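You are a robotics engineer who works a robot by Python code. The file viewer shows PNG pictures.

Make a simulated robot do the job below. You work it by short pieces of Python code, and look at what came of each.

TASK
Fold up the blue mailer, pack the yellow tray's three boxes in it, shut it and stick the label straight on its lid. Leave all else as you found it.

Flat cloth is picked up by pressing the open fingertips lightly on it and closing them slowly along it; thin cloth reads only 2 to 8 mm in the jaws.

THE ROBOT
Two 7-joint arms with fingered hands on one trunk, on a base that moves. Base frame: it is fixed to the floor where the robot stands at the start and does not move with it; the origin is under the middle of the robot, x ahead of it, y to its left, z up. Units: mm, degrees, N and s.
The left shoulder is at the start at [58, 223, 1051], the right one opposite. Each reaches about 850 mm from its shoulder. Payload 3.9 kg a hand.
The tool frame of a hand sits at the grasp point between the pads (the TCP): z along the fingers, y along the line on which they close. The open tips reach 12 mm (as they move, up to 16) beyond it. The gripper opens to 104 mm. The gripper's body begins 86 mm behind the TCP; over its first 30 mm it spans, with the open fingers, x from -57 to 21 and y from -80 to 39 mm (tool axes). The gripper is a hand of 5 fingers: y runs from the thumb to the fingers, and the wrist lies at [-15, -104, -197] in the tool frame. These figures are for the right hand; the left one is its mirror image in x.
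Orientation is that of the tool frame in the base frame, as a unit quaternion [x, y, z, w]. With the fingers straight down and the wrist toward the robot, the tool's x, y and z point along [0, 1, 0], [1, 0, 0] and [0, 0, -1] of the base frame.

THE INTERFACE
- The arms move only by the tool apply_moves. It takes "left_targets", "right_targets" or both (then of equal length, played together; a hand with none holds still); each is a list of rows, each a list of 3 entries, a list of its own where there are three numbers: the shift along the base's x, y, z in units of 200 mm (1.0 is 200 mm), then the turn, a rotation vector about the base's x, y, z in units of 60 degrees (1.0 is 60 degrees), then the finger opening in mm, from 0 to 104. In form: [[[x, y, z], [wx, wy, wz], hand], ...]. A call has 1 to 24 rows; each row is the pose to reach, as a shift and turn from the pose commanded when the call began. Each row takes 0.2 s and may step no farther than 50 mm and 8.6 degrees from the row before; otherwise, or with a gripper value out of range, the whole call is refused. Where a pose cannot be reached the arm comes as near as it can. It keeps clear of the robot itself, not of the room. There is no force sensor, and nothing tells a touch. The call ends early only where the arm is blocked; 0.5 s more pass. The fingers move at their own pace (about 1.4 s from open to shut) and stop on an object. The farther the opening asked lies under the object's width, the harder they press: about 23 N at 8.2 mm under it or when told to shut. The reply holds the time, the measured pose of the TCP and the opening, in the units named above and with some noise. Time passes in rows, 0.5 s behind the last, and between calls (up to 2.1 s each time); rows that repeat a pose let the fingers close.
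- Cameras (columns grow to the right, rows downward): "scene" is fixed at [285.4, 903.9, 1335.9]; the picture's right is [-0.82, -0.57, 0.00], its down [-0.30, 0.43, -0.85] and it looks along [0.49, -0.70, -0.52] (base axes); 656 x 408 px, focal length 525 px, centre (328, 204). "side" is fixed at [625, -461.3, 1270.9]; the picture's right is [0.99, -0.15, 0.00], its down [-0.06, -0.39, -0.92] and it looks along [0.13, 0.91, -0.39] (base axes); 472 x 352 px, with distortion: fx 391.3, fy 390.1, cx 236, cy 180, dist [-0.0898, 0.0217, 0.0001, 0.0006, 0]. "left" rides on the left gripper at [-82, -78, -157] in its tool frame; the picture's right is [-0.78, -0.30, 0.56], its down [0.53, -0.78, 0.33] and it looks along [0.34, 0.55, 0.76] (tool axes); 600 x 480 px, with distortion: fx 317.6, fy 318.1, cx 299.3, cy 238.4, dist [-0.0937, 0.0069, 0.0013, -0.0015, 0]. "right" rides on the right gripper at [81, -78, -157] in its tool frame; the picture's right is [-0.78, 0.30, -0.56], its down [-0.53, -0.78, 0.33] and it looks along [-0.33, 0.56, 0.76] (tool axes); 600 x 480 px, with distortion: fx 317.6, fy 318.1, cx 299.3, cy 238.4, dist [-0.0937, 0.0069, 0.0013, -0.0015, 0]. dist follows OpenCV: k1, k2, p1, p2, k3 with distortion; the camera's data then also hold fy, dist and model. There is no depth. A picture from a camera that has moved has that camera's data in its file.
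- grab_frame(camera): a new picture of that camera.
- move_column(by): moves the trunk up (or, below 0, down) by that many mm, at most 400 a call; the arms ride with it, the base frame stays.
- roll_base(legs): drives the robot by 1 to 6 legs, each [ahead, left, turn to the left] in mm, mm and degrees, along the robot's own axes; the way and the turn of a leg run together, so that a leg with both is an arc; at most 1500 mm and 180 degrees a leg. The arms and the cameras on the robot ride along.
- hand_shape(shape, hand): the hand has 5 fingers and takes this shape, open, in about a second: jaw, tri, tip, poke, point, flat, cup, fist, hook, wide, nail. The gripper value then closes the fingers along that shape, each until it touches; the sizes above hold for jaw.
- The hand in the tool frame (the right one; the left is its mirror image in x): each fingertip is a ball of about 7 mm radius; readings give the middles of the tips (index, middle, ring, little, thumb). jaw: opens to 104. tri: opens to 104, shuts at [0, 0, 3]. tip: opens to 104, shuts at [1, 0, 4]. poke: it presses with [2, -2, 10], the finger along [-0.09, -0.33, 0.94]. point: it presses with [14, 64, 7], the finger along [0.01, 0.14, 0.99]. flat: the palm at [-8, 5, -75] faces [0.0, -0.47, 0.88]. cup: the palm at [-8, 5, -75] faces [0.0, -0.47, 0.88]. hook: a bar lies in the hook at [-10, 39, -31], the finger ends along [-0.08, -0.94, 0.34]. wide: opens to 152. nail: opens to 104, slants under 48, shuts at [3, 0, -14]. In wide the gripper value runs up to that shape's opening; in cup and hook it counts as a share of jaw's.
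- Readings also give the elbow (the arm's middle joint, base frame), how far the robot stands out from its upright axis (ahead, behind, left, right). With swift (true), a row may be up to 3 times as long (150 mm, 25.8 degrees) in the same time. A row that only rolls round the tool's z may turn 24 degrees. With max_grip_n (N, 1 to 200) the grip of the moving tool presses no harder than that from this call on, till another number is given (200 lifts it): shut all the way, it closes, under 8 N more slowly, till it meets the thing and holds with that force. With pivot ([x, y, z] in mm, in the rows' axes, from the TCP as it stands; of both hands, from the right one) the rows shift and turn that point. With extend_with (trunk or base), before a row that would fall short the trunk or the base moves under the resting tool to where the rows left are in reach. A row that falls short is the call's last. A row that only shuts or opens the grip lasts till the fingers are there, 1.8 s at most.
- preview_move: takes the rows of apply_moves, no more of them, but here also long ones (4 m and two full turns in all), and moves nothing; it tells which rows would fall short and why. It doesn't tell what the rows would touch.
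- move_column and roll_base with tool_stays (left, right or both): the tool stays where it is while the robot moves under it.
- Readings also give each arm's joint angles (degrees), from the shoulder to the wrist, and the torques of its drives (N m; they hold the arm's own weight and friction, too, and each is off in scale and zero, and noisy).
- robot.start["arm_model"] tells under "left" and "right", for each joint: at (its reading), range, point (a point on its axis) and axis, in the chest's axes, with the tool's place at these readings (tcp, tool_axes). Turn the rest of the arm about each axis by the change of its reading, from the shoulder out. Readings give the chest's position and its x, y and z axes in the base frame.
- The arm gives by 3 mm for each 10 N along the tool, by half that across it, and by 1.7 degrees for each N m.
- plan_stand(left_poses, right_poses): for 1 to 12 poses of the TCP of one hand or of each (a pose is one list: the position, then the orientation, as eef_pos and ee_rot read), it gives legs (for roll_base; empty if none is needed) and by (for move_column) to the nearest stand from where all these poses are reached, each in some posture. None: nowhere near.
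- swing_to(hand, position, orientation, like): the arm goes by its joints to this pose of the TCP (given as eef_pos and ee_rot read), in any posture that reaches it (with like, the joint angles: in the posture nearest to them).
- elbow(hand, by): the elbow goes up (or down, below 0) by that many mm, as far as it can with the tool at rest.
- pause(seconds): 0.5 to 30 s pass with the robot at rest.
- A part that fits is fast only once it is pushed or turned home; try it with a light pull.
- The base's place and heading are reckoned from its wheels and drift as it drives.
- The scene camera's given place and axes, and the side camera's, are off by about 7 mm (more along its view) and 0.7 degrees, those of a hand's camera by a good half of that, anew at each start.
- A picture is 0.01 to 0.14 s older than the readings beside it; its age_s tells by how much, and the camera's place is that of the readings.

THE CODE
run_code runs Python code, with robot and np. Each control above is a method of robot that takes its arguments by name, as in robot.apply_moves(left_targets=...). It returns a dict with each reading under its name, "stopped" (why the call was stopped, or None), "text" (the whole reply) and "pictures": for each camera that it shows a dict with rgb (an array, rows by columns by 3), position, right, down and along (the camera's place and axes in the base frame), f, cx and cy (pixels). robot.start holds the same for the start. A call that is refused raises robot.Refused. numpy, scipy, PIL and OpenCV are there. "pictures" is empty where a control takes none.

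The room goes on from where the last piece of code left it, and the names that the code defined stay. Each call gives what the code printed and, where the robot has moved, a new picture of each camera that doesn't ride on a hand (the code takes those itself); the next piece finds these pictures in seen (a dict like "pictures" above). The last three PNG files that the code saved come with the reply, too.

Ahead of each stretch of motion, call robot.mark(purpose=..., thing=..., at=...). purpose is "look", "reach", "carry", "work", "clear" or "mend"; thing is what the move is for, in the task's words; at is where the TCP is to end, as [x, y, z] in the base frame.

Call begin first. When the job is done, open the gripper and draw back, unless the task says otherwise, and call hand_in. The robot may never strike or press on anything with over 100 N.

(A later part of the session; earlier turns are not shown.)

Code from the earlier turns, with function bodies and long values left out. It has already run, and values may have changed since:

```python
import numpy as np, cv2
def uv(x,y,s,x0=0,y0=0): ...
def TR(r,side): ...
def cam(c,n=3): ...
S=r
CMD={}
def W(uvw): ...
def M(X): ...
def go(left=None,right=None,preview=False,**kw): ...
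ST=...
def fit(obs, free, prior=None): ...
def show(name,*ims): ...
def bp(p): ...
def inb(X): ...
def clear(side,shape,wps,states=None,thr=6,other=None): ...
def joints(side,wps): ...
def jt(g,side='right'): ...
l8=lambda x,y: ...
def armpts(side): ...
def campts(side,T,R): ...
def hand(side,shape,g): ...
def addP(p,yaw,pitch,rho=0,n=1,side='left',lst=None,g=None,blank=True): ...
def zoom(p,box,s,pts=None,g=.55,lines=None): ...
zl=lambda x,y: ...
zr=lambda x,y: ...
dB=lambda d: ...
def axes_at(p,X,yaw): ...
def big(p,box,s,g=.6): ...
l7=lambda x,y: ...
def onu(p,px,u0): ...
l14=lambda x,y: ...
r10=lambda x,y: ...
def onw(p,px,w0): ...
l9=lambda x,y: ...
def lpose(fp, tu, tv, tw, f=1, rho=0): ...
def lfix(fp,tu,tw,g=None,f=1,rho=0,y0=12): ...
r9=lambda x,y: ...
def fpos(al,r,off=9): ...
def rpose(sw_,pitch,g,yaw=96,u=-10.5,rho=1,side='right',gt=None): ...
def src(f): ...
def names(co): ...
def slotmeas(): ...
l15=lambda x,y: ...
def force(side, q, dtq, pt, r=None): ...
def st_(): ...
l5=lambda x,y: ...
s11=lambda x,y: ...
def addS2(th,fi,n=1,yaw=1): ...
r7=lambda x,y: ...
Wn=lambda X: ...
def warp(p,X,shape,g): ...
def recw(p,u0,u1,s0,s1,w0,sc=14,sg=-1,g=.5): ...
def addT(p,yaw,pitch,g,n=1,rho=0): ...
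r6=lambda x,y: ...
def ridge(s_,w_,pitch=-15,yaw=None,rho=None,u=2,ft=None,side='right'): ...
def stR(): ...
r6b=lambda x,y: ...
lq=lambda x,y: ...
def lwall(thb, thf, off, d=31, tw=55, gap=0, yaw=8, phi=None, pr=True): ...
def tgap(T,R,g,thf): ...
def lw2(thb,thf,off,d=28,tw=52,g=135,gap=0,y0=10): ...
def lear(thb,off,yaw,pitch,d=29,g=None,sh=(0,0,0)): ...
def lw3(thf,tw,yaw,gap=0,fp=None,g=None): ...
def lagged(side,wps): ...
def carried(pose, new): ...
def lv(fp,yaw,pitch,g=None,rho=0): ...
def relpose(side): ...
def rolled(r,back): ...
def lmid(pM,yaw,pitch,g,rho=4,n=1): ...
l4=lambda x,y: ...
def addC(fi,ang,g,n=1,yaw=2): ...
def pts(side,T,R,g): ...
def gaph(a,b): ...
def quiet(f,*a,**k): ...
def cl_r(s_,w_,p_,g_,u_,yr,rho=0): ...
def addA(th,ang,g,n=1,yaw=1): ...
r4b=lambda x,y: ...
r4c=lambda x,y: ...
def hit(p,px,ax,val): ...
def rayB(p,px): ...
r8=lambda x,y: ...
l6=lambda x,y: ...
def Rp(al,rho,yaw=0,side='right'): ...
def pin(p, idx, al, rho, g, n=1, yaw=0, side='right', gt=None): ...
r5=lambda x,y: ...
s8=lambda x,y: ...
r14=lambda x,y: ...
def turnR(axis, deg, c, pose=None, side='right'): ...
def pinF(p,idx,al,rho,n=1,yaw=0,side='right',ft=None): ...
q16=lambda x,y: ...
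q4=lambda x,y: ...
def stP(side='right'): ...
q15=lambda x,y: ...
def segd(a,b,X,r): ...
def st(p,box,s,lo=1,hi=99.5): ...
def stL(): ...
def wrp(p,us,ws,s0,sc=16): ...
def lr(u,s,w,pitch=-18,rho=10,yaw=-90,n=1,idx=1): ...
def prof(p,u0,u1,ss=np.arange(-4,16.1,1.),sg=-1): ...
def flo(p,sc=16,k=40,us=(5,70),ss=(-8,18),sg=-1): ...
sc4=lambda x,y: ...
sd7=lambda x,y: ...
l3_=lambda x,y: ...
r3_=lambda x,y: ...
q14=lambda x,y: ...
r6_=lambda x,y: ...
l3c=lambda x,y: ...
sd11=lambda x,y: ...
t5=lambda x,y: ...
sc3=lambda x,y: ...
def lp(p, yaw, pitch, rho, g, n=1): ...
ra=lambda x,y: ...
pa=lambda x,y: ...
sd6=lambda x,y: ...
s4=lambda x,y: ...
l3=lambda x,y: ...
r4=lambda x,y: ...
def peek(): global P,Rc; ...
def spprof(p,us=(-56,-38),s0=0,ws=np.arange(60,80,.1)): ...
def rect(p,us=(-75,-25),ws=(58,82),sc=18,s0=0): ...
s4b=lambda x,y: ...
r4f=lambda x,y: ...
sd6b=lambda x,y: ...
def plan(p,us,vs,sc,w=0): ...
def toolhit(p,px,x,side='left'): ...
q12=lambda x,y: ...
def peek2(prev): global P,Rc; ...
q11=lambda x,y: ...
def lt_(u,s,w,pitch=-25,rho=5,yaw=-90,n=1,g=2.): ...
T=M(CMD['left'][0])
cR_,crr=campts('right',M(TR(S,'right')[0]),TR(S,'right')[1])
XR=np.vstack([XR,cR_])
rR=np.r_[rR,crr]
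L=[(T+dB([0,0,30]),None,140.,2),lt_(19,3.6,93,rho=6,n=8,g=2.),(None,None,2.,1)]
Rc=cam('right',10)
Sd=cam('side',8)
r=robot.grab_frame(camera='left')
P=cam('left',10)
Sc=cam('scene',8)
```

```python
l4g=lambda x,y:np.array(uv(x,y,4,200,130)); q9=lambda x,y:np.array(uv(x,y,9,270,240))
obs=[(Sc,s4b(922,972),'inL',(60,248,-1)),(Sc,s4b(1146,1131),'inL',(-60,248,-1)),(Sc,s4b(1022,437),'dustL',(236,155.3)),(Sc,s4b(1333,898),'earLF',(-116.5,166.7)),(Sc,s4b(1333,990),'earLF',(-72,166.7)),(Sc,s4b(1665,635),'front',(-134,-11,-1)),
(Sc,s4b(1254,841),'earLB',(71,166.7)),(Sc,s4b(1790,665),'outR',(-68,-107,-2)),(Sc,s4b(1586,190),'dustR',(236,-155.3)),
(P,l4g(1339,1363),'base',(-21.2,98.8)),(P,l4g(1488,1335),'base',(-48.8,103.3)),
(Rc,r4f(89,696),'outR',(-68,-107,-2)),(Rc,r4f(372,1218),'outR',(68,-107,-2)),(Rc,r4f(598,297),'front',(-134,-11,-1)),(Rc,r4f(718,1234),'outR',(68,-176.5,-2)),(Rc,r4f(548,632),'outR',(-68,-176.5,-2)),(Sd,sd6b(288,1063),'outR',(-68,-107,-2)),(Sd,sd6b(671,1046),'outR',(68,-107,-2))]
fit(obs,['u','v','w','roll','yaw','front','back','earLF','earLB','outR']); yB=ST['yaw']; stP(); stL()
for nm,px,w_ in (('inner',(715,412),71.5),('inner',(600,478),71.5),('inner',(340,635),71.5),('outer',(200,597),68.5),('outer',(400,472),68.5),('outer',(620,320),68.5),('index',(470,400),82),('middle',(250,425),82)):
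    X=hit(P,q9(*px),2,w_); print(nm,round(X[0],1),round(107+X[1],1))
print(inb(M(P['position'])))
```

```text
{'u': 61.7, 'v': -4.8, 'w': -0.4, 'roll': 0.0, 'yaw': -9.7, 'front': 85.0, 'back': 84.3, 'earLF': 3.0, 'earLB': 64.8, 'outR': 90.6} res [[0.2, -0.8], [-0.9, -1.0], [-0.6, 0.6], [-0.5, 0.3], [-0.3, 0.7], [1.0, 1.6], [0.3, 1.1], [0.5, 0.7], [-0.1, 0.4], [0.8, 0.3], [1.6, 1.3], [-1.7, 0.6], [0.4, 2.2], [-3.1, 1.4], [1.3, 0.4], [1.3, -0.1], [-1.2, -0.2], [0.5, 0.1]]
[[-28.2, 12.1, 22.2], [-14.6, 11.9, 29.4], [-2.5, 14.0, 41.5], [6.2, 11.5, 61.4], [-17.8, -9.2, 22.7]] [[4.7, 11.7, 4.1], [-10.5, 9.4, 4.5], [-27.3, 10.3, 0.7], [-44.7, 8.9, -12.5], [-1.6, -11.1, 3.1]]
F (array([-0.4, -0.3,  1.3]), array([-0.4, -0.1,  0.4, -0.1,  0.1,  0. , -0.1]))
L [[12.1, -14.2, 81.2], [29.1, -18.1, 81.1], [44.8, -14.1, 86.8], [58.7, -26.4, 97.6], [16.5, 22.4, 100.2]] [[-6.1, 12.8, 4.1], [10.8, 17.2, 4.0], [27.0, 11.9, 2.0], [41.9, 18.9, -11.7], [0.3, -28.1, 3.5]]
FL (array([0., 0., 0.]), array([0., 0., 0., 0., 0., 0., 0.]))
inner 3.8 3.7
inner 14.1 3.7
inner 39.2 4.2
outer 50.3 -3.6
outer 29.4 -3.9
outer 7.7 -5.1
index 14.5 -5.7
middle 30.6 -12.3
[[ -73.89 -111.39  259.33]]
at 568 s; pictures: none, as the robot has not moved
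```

```python
L=[lt_(20,2.4,92,rho=6,n=2,g=2.),lt_(20,2.4,85,rho=6,n=2,g=2.)]
robot.mark(purpose='work',thing='blue mailer right side wall: press its top down',at=[float(x) for x in W(L[-1][0])])
go(left=L); stP(); stL()
P=cam('left',10); Sc=cam('scene',8)
show('b.png',big(P,(270,240,380,350),9,g=.45),st(Sc,(290,125,375,225),10))
```

```text
[[14.9, -12.6, 83.3], [31.8, -12.6, 85.1], [47.4, -15.2, 89.9], [61.2, -22.0, 101.7], [20.0, 2.4, 92.0]]
[[14.9, -12.6, 76.3], [31.8, -12.6, 78.1], [47.4, -15.2, 82.9], [61.2, -22.0, 94.7], [20.0, 2.4, 85.0]]
left tcp [  62.4  -118.26   84.41] err [0.02 2.34 1.93] 0.6deg g 0.4 q [ 87. -17. -87.  33.  88. -76. -51.] tq [20.14, -1.99, 3.8, 0.69, 0.23, 0.54, -0.2]
   tips [[55.8, -118.5, 78.5], [74.0, -119.0, 82.5], [88.5, -124.4, 85.6], [100.9, -135.6, 96.8], [64.1, -118.0, 83.2]]
right tcp [  20.8  -105.98   24.91] err [ 1.49  0.52 -1.21] 0.3deg g 6.3 q [ 46.  46. -56. 101.  82. -42. -68.] tq [12.54, 5.28, 6.18, 4.93, 0.29, 0.93, 0.14]
   tips [[18.0, -93.7, 20.9], [31.4, -96.1, 28.1], [43.6, -96.2, 40.2], [50.7, -99.8, 58.7], [24.6, -116.4, 21.4]]
  >> left joints allow a turn about the tool's z of: [0.0, -100.0]
[[-28.1, 12.1, 22.3], [-14.6, 11.9, 29.5], [-2.5, 13.9, 41.7], [5.2, 11.5, 60.1], [-17.8, -9.2, 22.8]] [[4.7, 11.7, 4.1], [-10.5, 9.4, 4.5], [-27.3, 10.3, 0.7], [-43.1, 9.1, -11.7], [-1.6, -11.1, 3.1]]
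F (array([ 1.7,  1.5, -0.2]), array([-0.4,  0.1,  0.2,  0.1,  0. ,  0.1, -0.1]))
L [[13.2, -6.1, 79.9], [31.3, -3.4, 83.9], [46.5, -6.4, 87.0], [60.6, -15.3, 98.3], [21.4, -4.1, 84.6]] [[-7.1, 3.5, 4.1], [11.3, 0.2, 3.4], [26.7, 2.2, 0.8], [42.0, 6.0, -11.8], [1.5, 0.1, 1.5]]
FL (array([-0.1,  0.9,  1.1]), array([ 0.3, -0.5, -0.6,  0.1, -0.2, -0. , -0. ]))
at 569 s; pictures: scene, side, b.png
```

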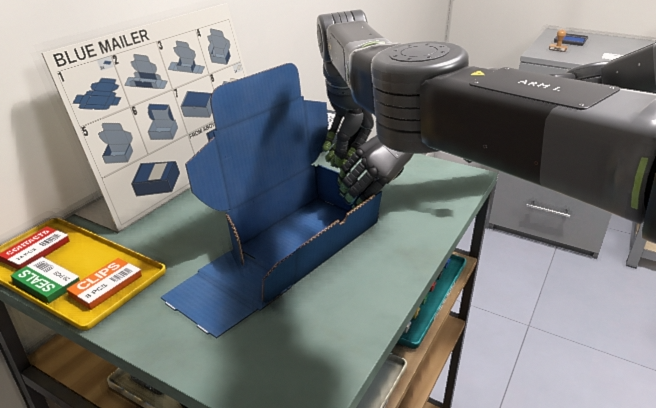

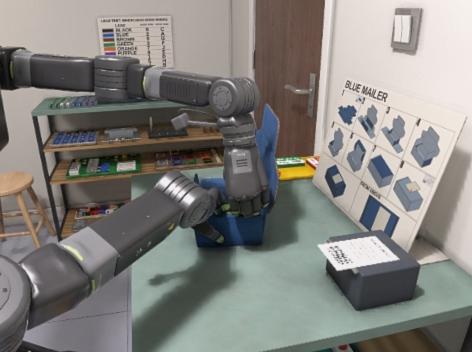

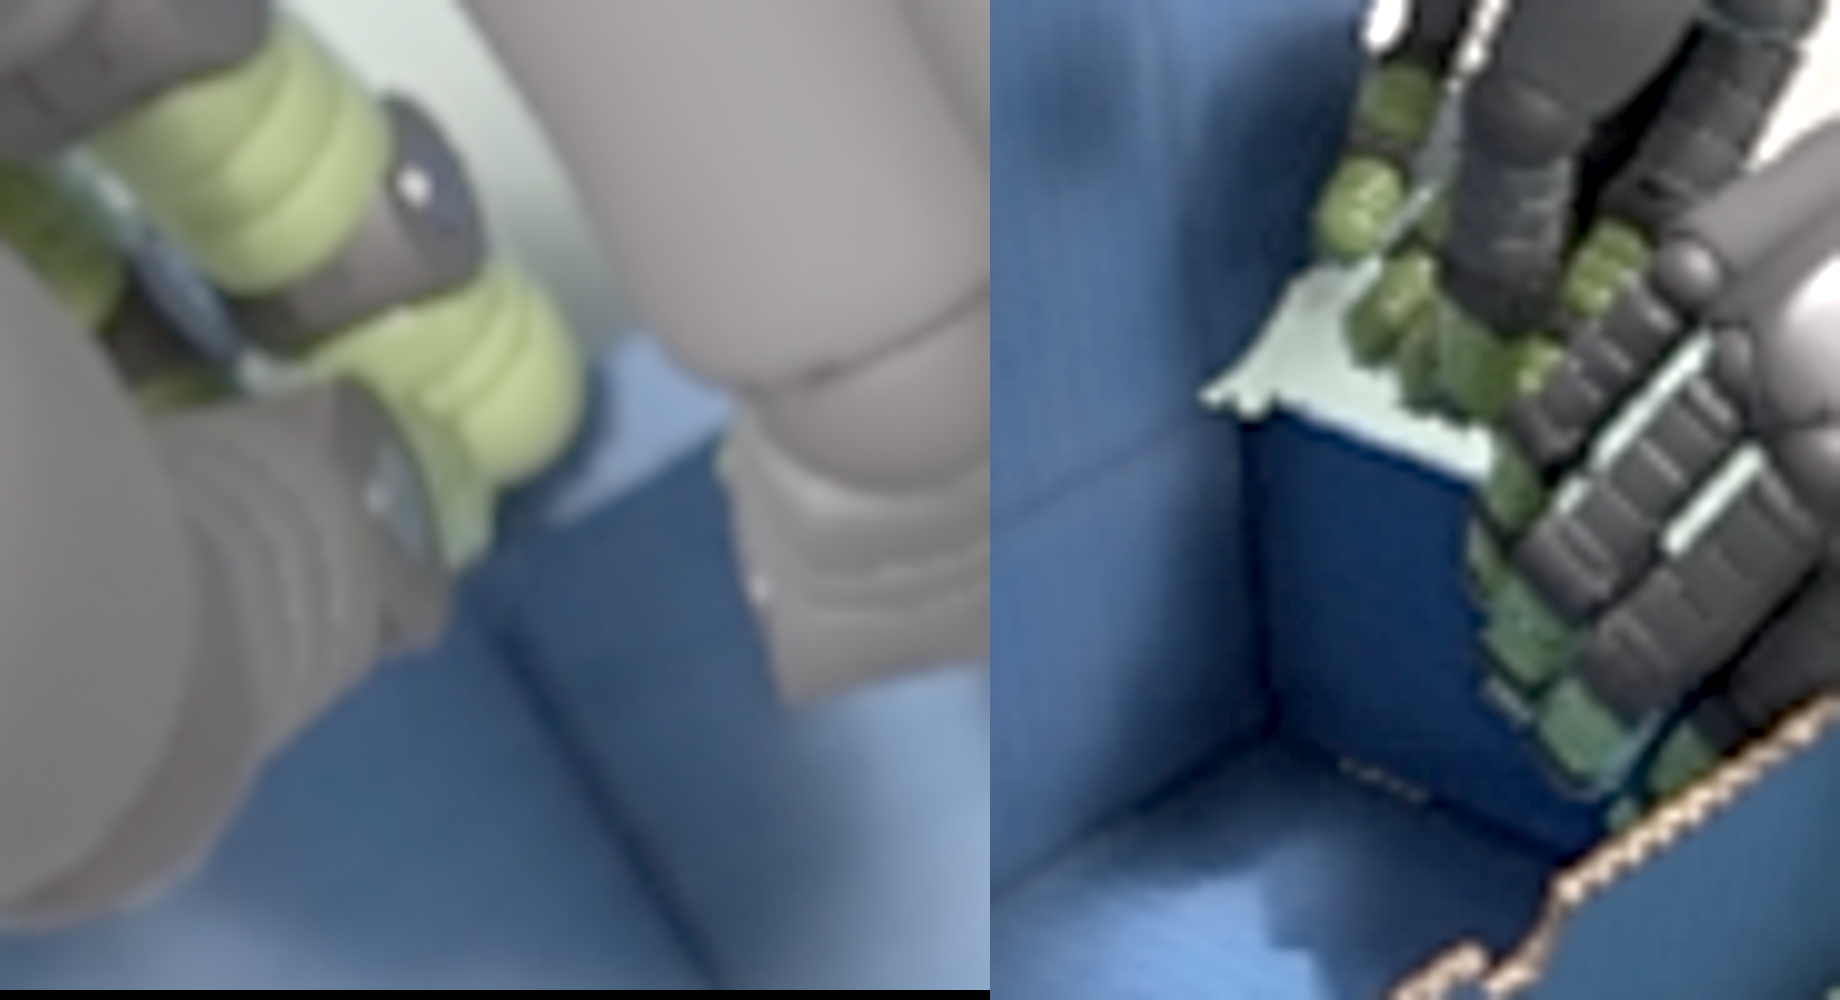

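```python
FL0=jt(5,'left')
L=[lt_(20,1.2,86,rho=6,n=3,g=5.5),lt_(20,1.2,83,rho=6,n=2,g=5.5)]
go(left=L); stP(); stL()
P=cam('left',10); Sc=cam('scene',8); Rc=cam('right',12)
show('b.png',big(P,(270,240,380,350),9,g=.45),st(Sc,(290,125,375,225),10))
show('a.png',big(Rc,(340,290,440,400),9,g=.4),big(cam('side',8),(205,170,285,250),12,g=.6))
```

```text
[[15.0, -16.5, 76.1], [31.9, -16.5, 77.8], [47.5, -19.1, 82.7], [61.4, -25.9, 94.6], [20.0, 1.2, 86.0]]
[[15.0, -16.5, 73.1], [31.9, -16.5, 74.8], [47.5, -19.1, 79.7], [61.4, -25.9, 91.6], [20.0, 1.2, 83.0]]
left tcp [  61.76 -122.22   79.61] err [-0.26  0.91 -0.22] 0.6deg g 4.4 q [ 87. -18. -87.  32.  88. -76. -52.] tq [20.37, -1.9, 4.13, 0.71, 0.25, 0.45, -0.2]
   tips [[56.0, -128.2, 71.4], [72.4, -130.4, 72.6], [87.9, -135.0, 76.5], [98.8, -145.2, 89.8], [63.6, -111.9, 81.6]]
right tcp [  20.9  -105.98   24.71] err [ 1.59  0.51 -1.41] 0.3deg g 7.5 q [ 46.  46. -56. 101.  82. -42. -68.] tq [12.38, 4.65, 5.51, 4.47, 0.37, 0.91, 0.12]
   tips [[18.1, -93.7, 20.7], [31.5, -96.1, 27.9], [43.7, -96.2, 40.0], [50.8, -99.8, 58.5], [24.7, -116.4, 21.2]]
  >> left joints allow a turn about the tool's z of: [0.0, -90.0]
[[-28.0, 12.1, 22.1], [-14.5, 11.9, 29.3], [-2.4, 13.9, 41.5], [5.3, 11.5, 59.9], [-17.7, -9.2, 22.6]] [[4.7, 11.7, 4.1], [-10.5, 9.4, 4.5], [-27.3, 10.3, 0.7], [-43.1, 9.1, -11.7], [-1.6, -11.1, 3.1]]
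F (array([ 0.3, -0.1,  1.5]), array([-0.2,  0.1,  0. , -0.1,  0.1,  0.1, -0.1]))
L [[15.1, -15.6, 72.9], [31.7, -15.0, 74.0], [47.6, -16.9, 78.0], [60.2, -25.1, 91.2], [19.9, 1.8, 83.0]] [[-5.5, 9.5, 3.9], [11.1, 9.2, 4.7], [27.4, 9.9, 1.9], [41.3, 12.2, -12.3], [0.3, -10.3, 2.8]]
FL (array([0.2, 0.6, 0.3]), array([ 0.2, -0.4, -0.4,  0.1, -0.2, -0. , -0. ]))
at 571 s; pictures: scene, side, b.png, a.png
```

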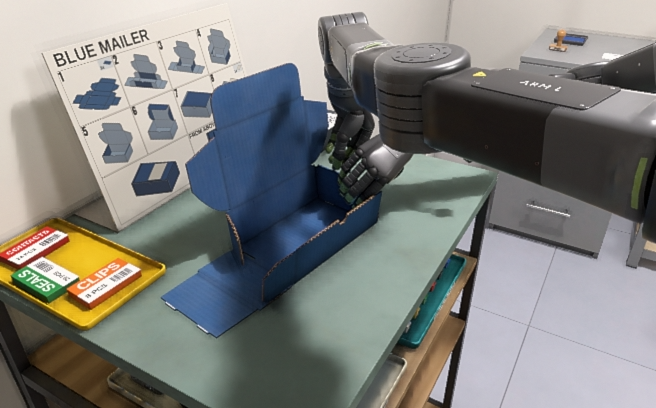

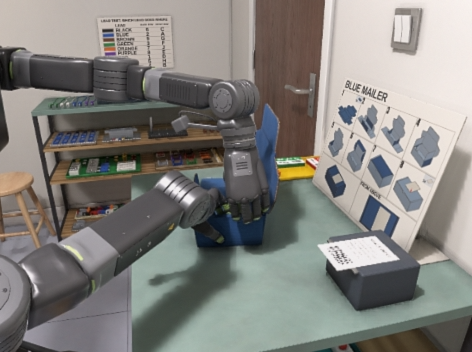

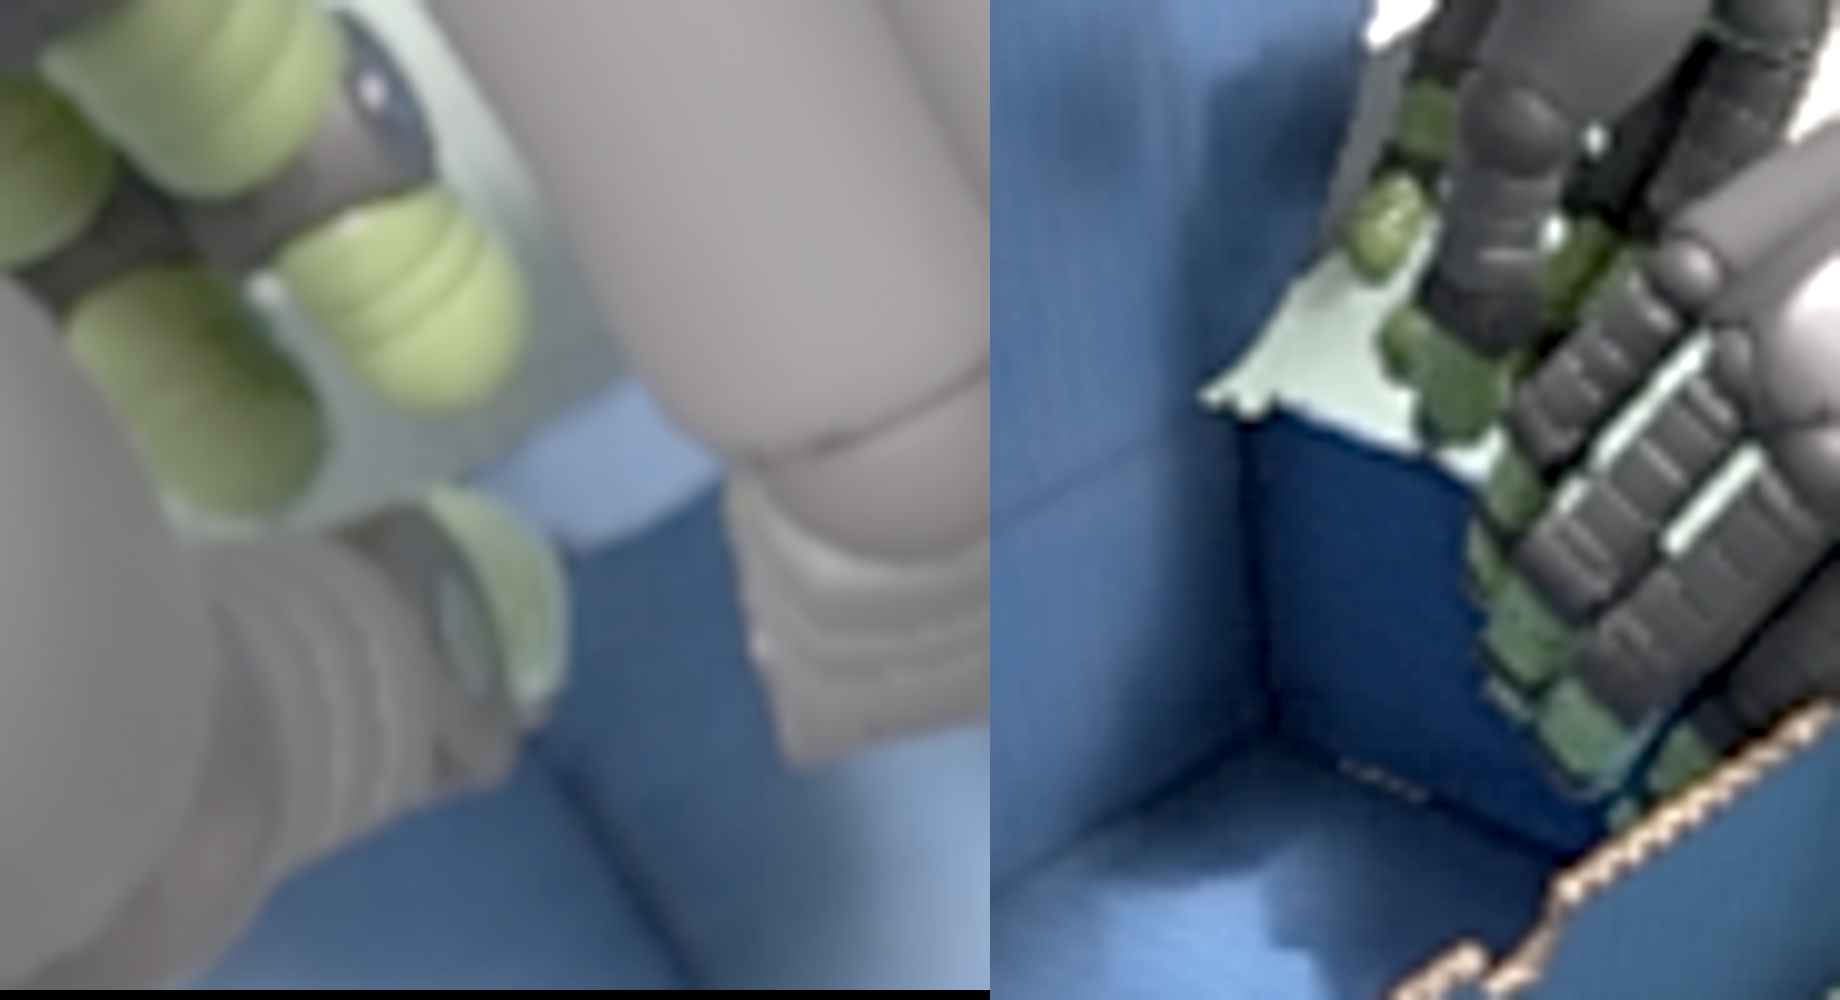

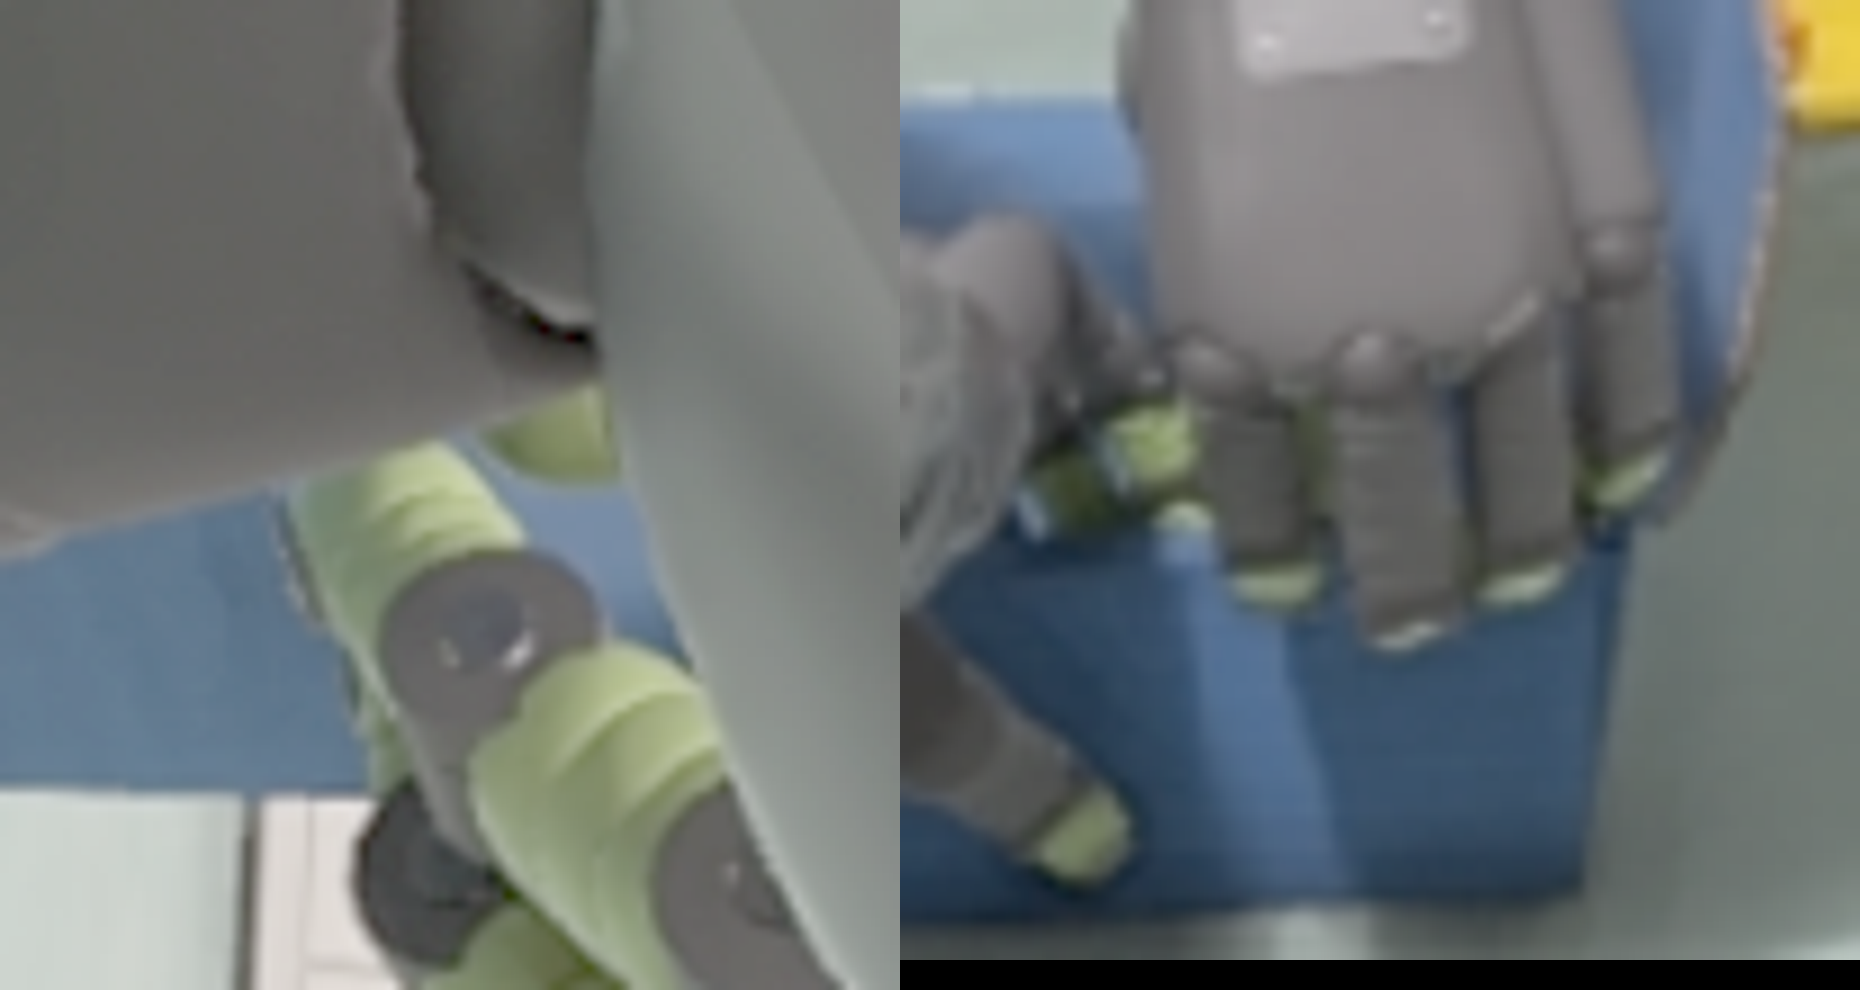

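```python
FL0=np.array(S['left_fingertips'],float); tqL=np.array(S['left_joint torques'])
R3_=Rc
L=[(M(CMD['left'][0])+dB([0,.5,-13]),None,None,4)]
go(left=L); stP(); stL()
def peek3(prev):
    global P,Rc
    P=cam('left',8); Rc=cam('right',12)
    show('a.png',rect(prev,ws=(58,84)),rect(Rc,ws=(58,84)))
    show('b.png',big(P,(270,240,380,350),9,g=.45),st(cam('scene',10),(290,125,375,225),10))
peek3(R3_)
```

```text
left tcp [  61.94 -123.64   72.51] err [-0.17 -1.01  5.68] 0.9deg g 6.1 q [ 86. -18. -87.  31.  87. -75. -52.] tq [13.37, 0.04, 1.6, -0.71, -0.02, 0.2, -0.21]
   tips [[56.2, -129.6, 64.3], [72.6, -131.8, 65.6], [88.0, -136.4, 69.6], [98.9, -146.7, 82.8], [64.8, -111.6, 75.2]]
right tcp [  20.7  -105.97   24.61] err [ 1.39  0.53 -1.51] 0.1deg g 7.6 q [ 46.  46. -56. 101.  82. -42. -68.] tq [12.29, 4.62, 6.21, 5.2, 0.53, 0.67, 0.2]
   tips [[17.9, -93.7, 20.6], [31.2, -96.1, 27.8], [43.5, -96.1, 39.9], [50.7, -99.7, 58.4], [24.5, -116.4, 21.1]]
  >> left joints allow a turn about the tool's z of: [0.0, -90.0]
[[-28.3, 12.1, 22.0], [-14.7, 11.9, 29.2], [-2.6, 13.9, 41.3], [5.1, 11.6, 59.8], [-17.9, -9.2, 22.5]] [[4.7, 11.7, 4.1], [-10.5, 9.4, 4.5], [-27.3, 10.3, 0.7], [-43.1, 9.1, -11.7], [-1.6, -11.1, 3.1]]
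F (array([ 2.8,  0.9, -0.4]), array([-0.4, -0.1,  0.5, -0.1,  0.1, -0. , -0.1]))
L [[15.5, -16.9, 65.7], [32.1, -16.4, 67.0], [48.1, -18.3, 71.0], [60.5, -26.6, 84.3], [20.9, 2.3, 76.7]] [[-5.5, 9.5, 3.9], [11.1, 9.2, 4.7], [27.4, 9.9, 1.9], [41.3, 12.2, -12.3], [1.0, -12.3, 3.0]]
FL (array([-1.8,  0.1, 13.9]), array([-0.2,  0.7,  0.4, -0.4,  0.5,  0.1,  0. ]))
at 572 s; pictures: scene, side, a.png, b.png
```

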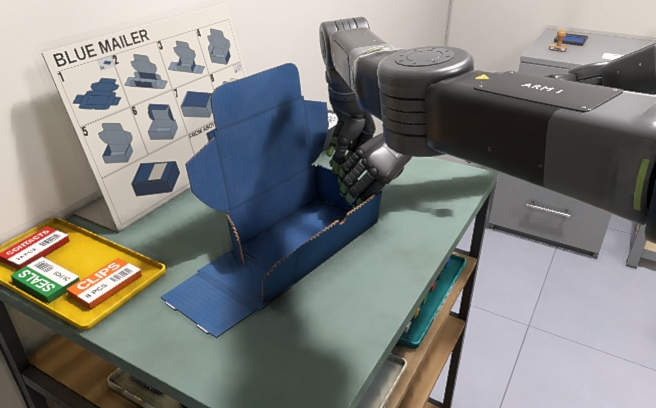

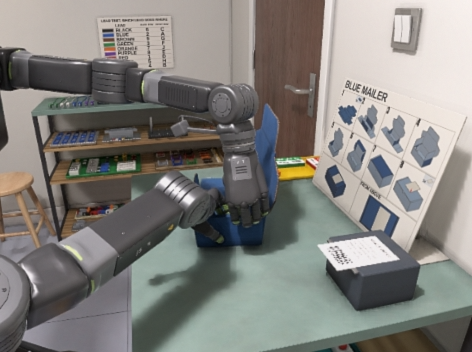

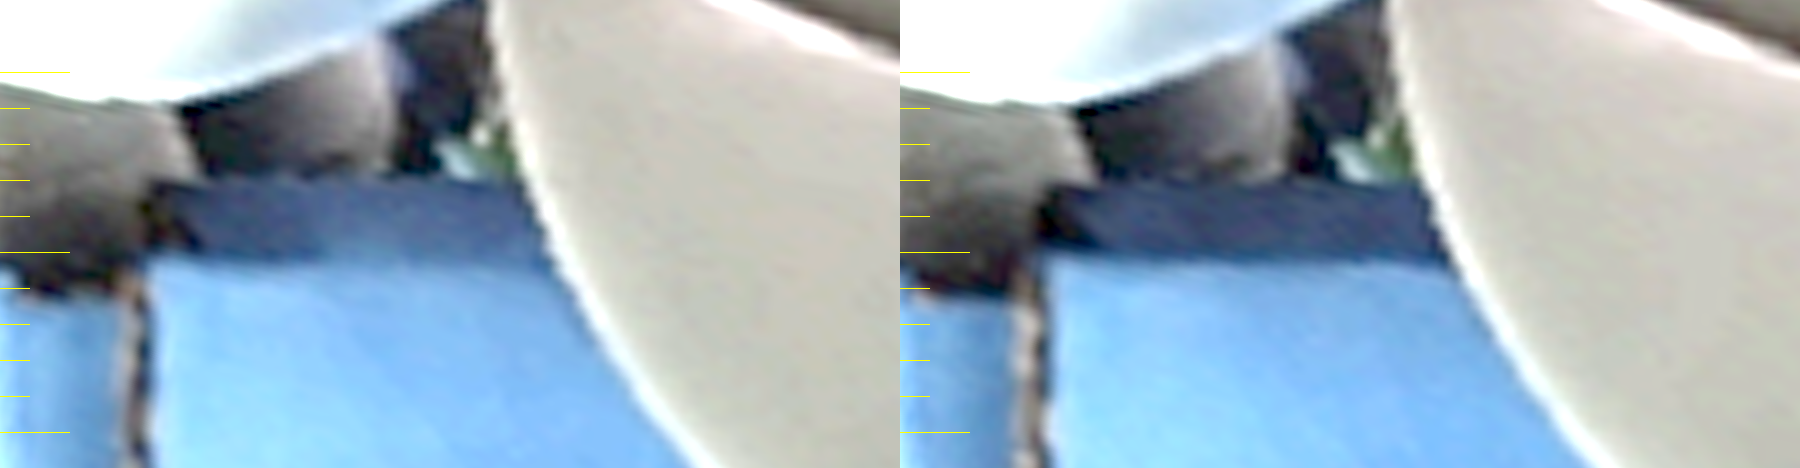

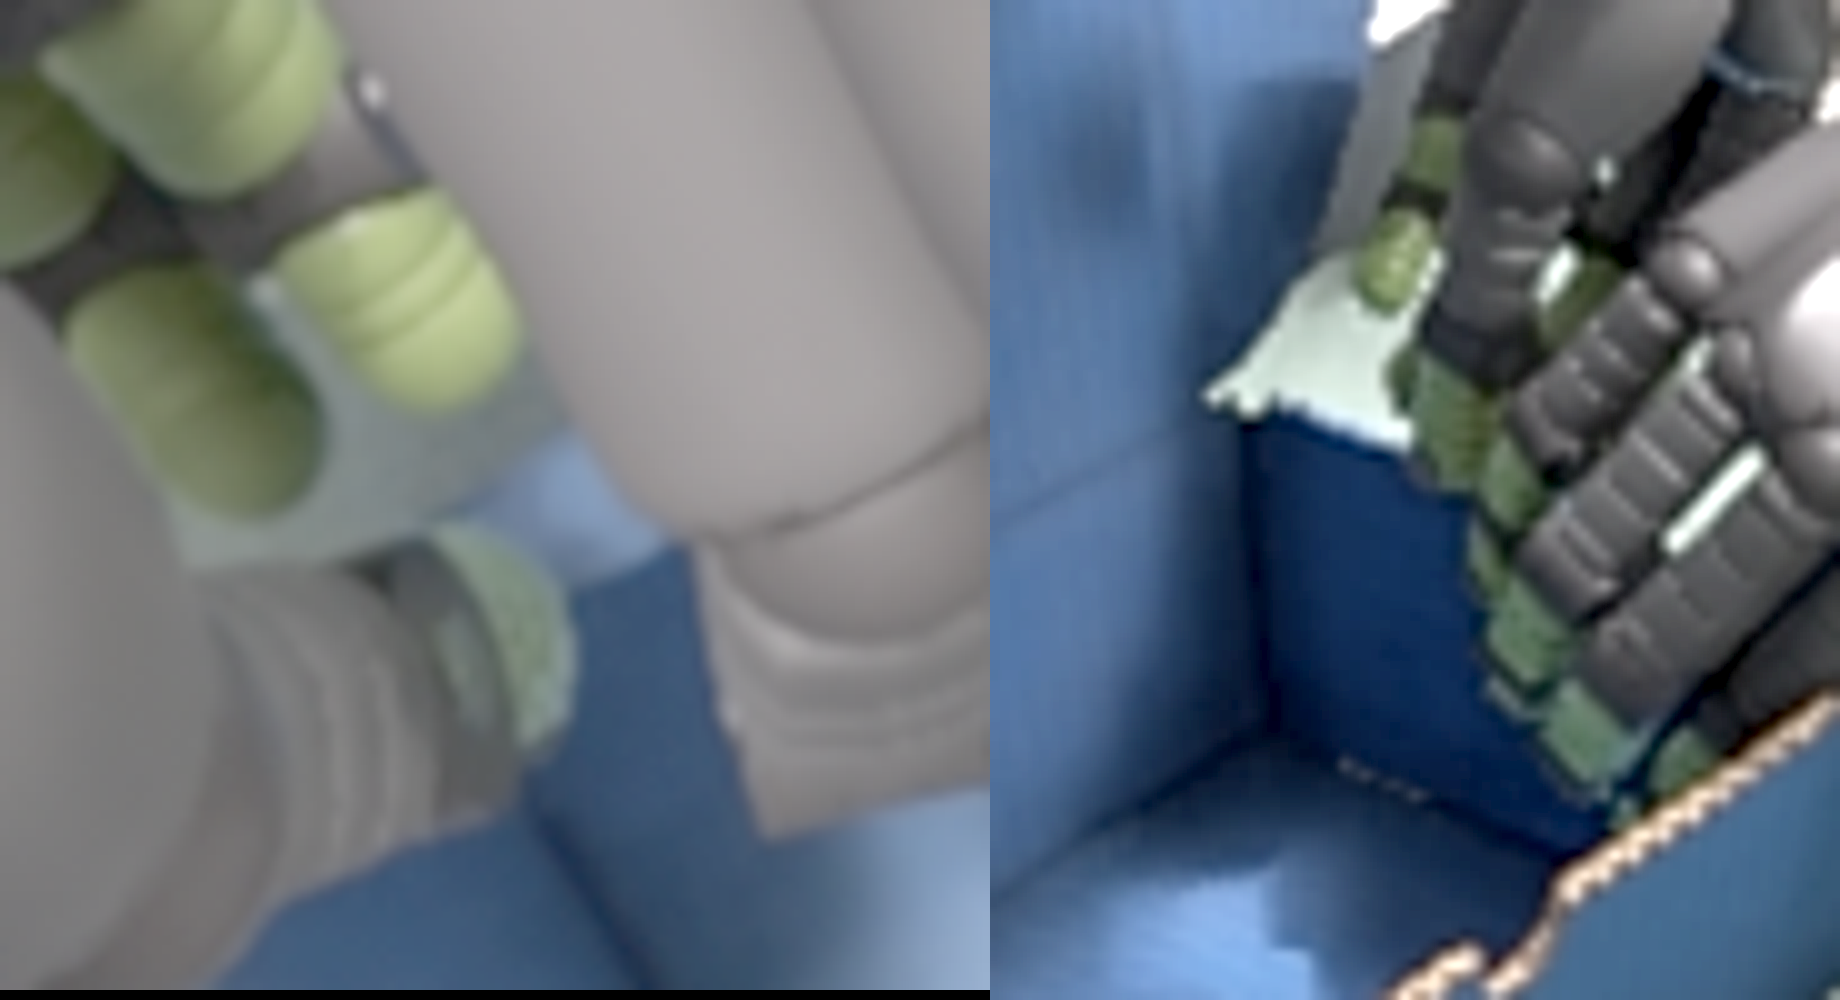

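```python
R4_=Rc
L=[(M(CMD['left'][0])+dB([.5,0,-9]),None,None,4)]
go(left=L); stP(); stL()
peek3(R4_)
```

```text
left tcp [  62.26 -124.57   71.71] err [-0.34 -1.86 13.88] 1.5deg g 6.0 q [ 86. -19. -87.  29.  87. -75. -53.] tq [4.52, 1.1, -1.17, -1.39, 0.11, 0.3, -0.2]
   tips [[56.6, -130.5, 63.4], [73.0, -132.8, 64.8], [88.4, -137.4, 69.0], [99.1, -147.7, 82.3], [65.7, -111.0, 75.0]]
right tcp [  20.41 -105.84   24.61] err [ 1.1   0.66 -1.51] 0.2deg g 7.6 q [ 46.  45. -56. 100.  82. -42. -69.] tq [12.37, 4.94, 5.82, 6.15, 0.8, 0.61, 0.16]
   tips [[17.6, -93.5, 20.5], [31.0, -96.0, 27.8], [43.3, -96.0, 39.9], [50.4, -99.6, 58.3], [24.2, -116.3, 21.1]]
  >> left joints allow a turn about the tool's z of: [0.0, -80.0]
[[-28.5, 12.2, 22.0], [-15.0, 12.0, 29.2], [-2.8, 14.0, 41.3], [4.8, 11.6, 59.8], [-18.2, -9.2, 22.5]] [[4.7, 11.7, 4.1], [-10.5, 9.4, 4.5], [-27.3, 10.3, 0.7], [-43.1, 9.1, -11.7], [-1.6, -11.1, 3.1]]
F (array([ 5.6,  1.8, -2.1]), array([-0.3,  0.1,  0.2,  0.1,  0. ,  0.1, -0.1]))
L [[16.1, -17.7, 64.8], [32.6, -17.2, 66.3], [48.5, -19.2, 70.4], [60.9, -27.6, 83.7], [21.8, 3.0, 76.4]] [[-5.5, 9.5, 3.9], [11.1, 9.2, 4.7], [27.4, 9.9, 1.9], [41.3, 12.2, -12.3], [1.4, -13.9, 3.3]]
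FL (array([-3.7,  2.7, 31.6]), array([-0.3,  1.6,  0.5, -0.4,  1. ,  0.2,  0. ]))
at 574 s; pictures: scene, side, a.png, b.png
```

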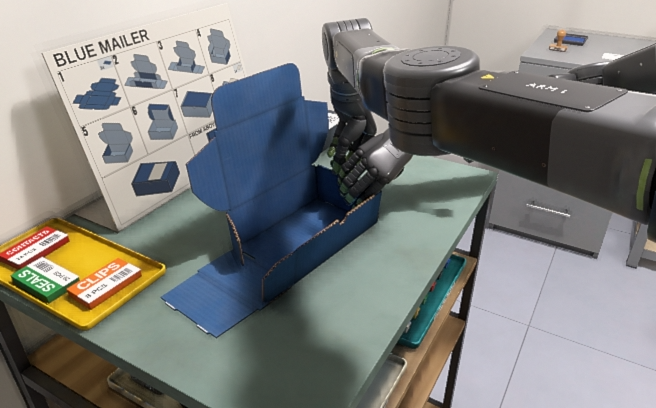

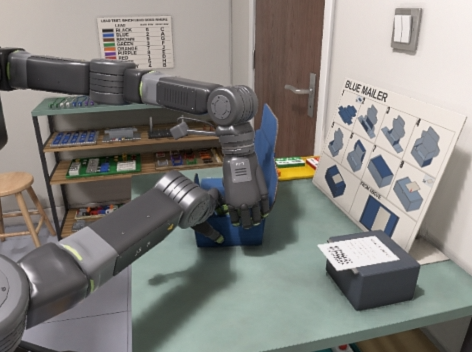

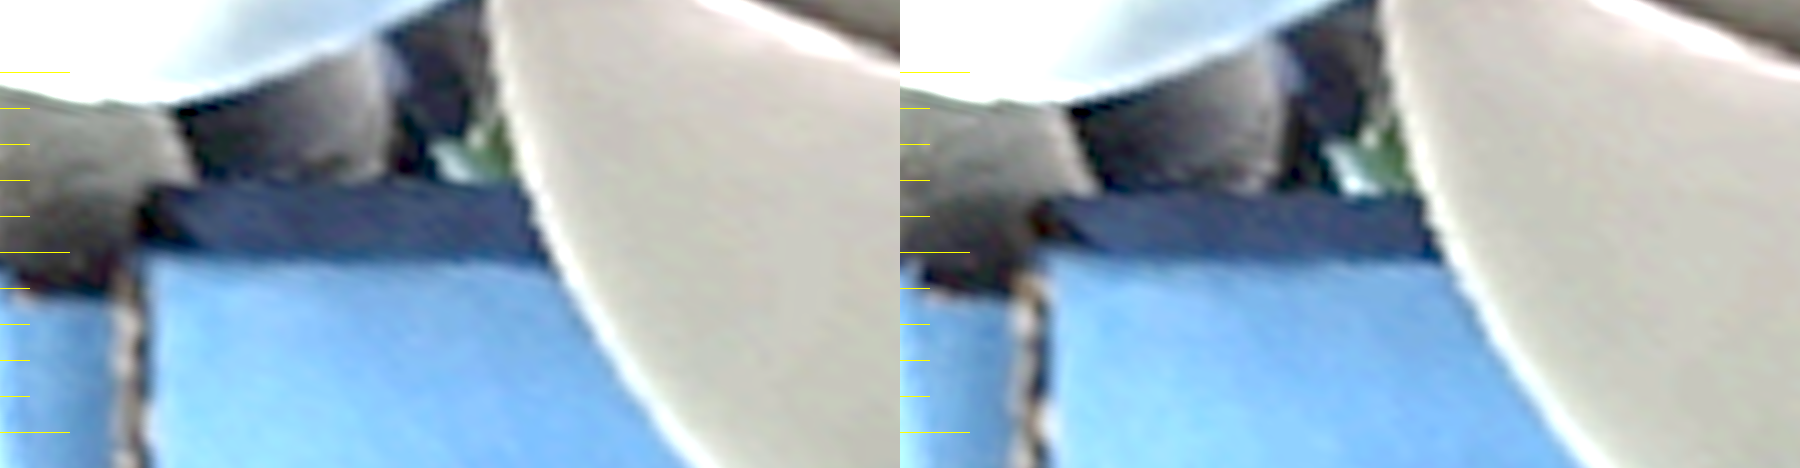

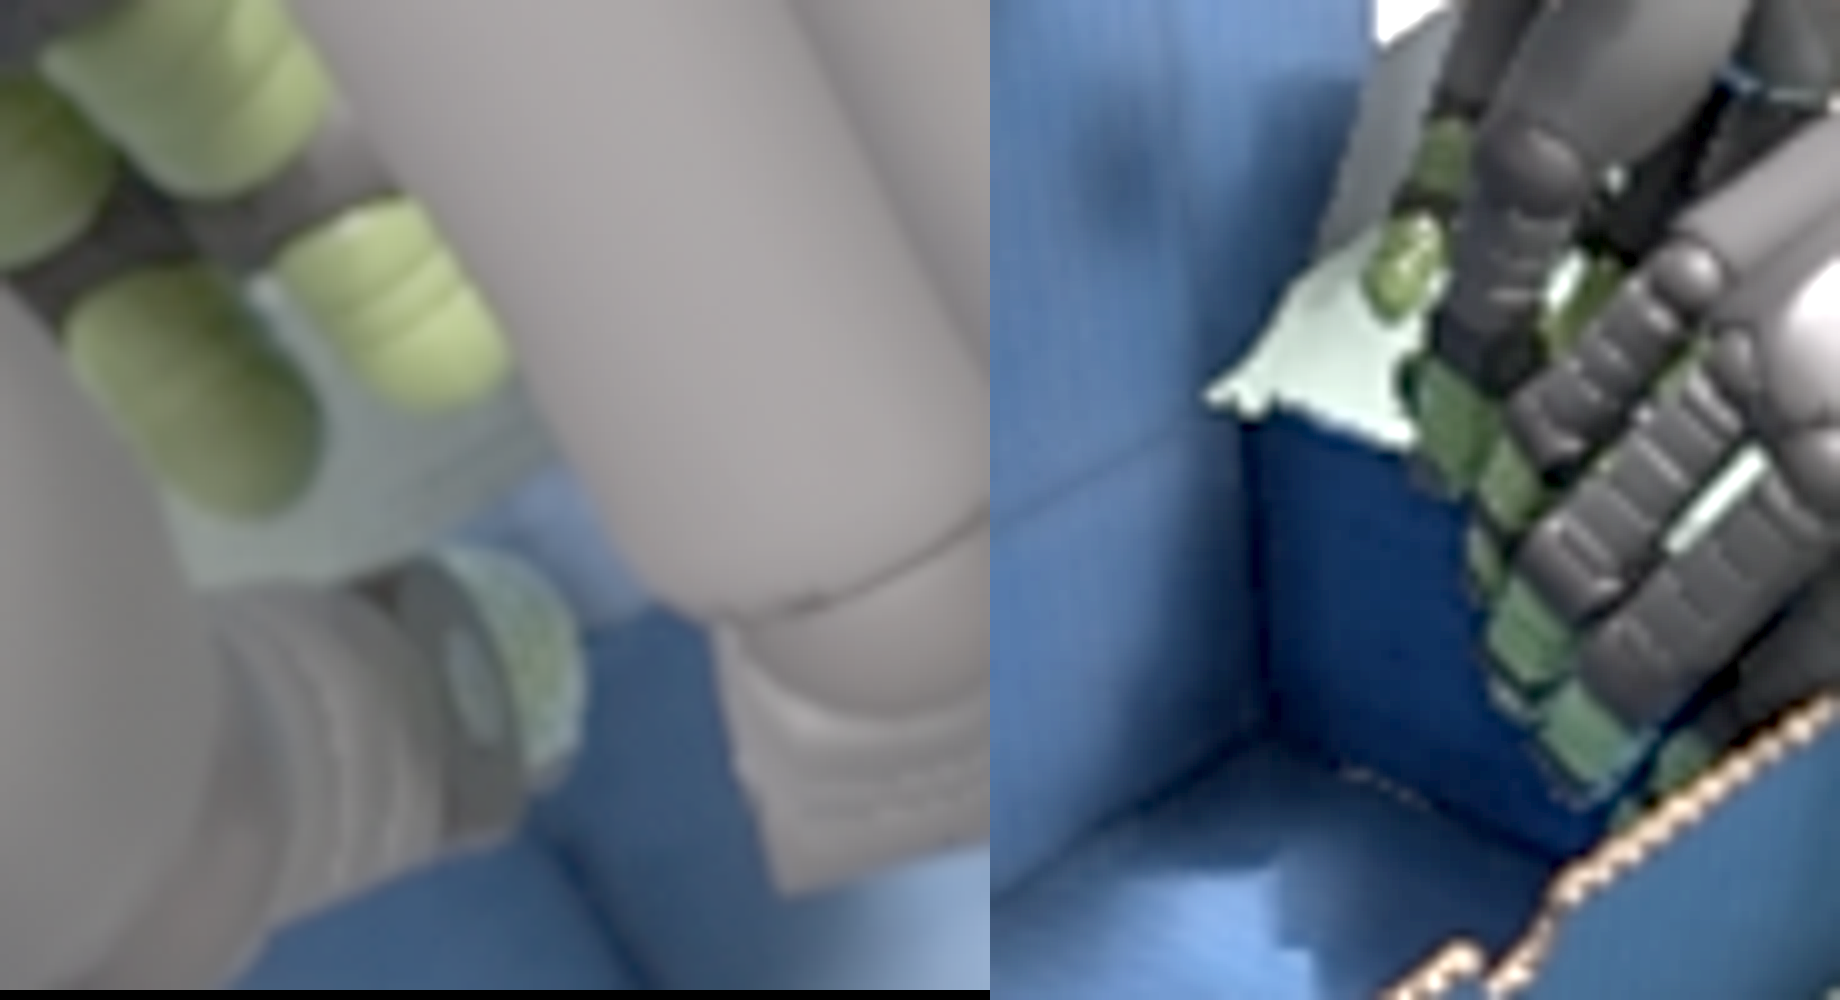

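```python
R5_=Rc
L=[(M(CMD['left'][0])+dB([.5,0,-7]),None,None,4)]
go(left=L); stP(); stL()
peek3(R5_)
```

```text
left tcp [  62.24 -124.87   70.61] err [-0.85 -2.07 19.78] 1.8deg g 5.8 q [ 86. -20. -87.  28.  86. -75. -53.] tq [-2.16, 0.58, -2.18, -1.44, 0.37, 0.49, -0.15]
   tips [[56.6, -130.7, 62.3], [73.0, -133.0, 63.7], [88.4, -137.6, 67.9], [99.1, -148.0, 81.2], [65.3, -112.1, 73.7]]
right tcp [  18.96 -106.32   25.41] err [-0.35  0.18 -0.71] 0.2deg g 7.6 q [ 46.  45. -56. 100.  83. -42. -69.] tq [12.24, 4.88, 5.63, 6.4, 0.91, 0.47, 0.15]
   tips [[16.2, -94.0, 21.3], [29.5, -96.5, 28.6], [41.8, -96.5, 40.7], [49.0, -100.1, 59.1], [22.8, -116.7, 21.9]]
  >> left joints allow a turn about the tool's z of: [0.0, -80.0]
[[-29.9, 11.4, 22.8], [-16.3, 11.3, 30.0], [-4.2, 13.3, 42.1], [3.5, 10.9, 60.6], [-19.6, -9.9, 23.3]] [[4.7, 11.7, 4.1], [-10.5, 9.4, 4.5], [-27.3, 10.3, 0.7], [-43.1, 9.1, -11.7], [-1.6, -11.1, 3.1]]
F (array([ 6.5,  1.8, -2.4]), array([-0.3,  0.1,  0.1,  0.1,  0.1,  0.1, -0.2]))
L [[16.1, -18.0, 63.7], [32.7, -17.5, 65.1], [48.6, -19.4, 69.3], [60.9, -27.9, 82.6], [21.6, 1.9, 75.1]] [[-5.5, 9.5, 3.9], [11.1, 9.2, 4.7], [27.4, 9.9, 1.9], [41.3, 12.2, -12.3], [1.2, -13.1, 3.2]]
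FL (array([-4.7,  6. , 44.4]), array([-0.5,  2. ,  1. , -0.5,  1.2,  0.3,  0.1]))
at 575 s; pictures: scene, side, a.png, b.png
```

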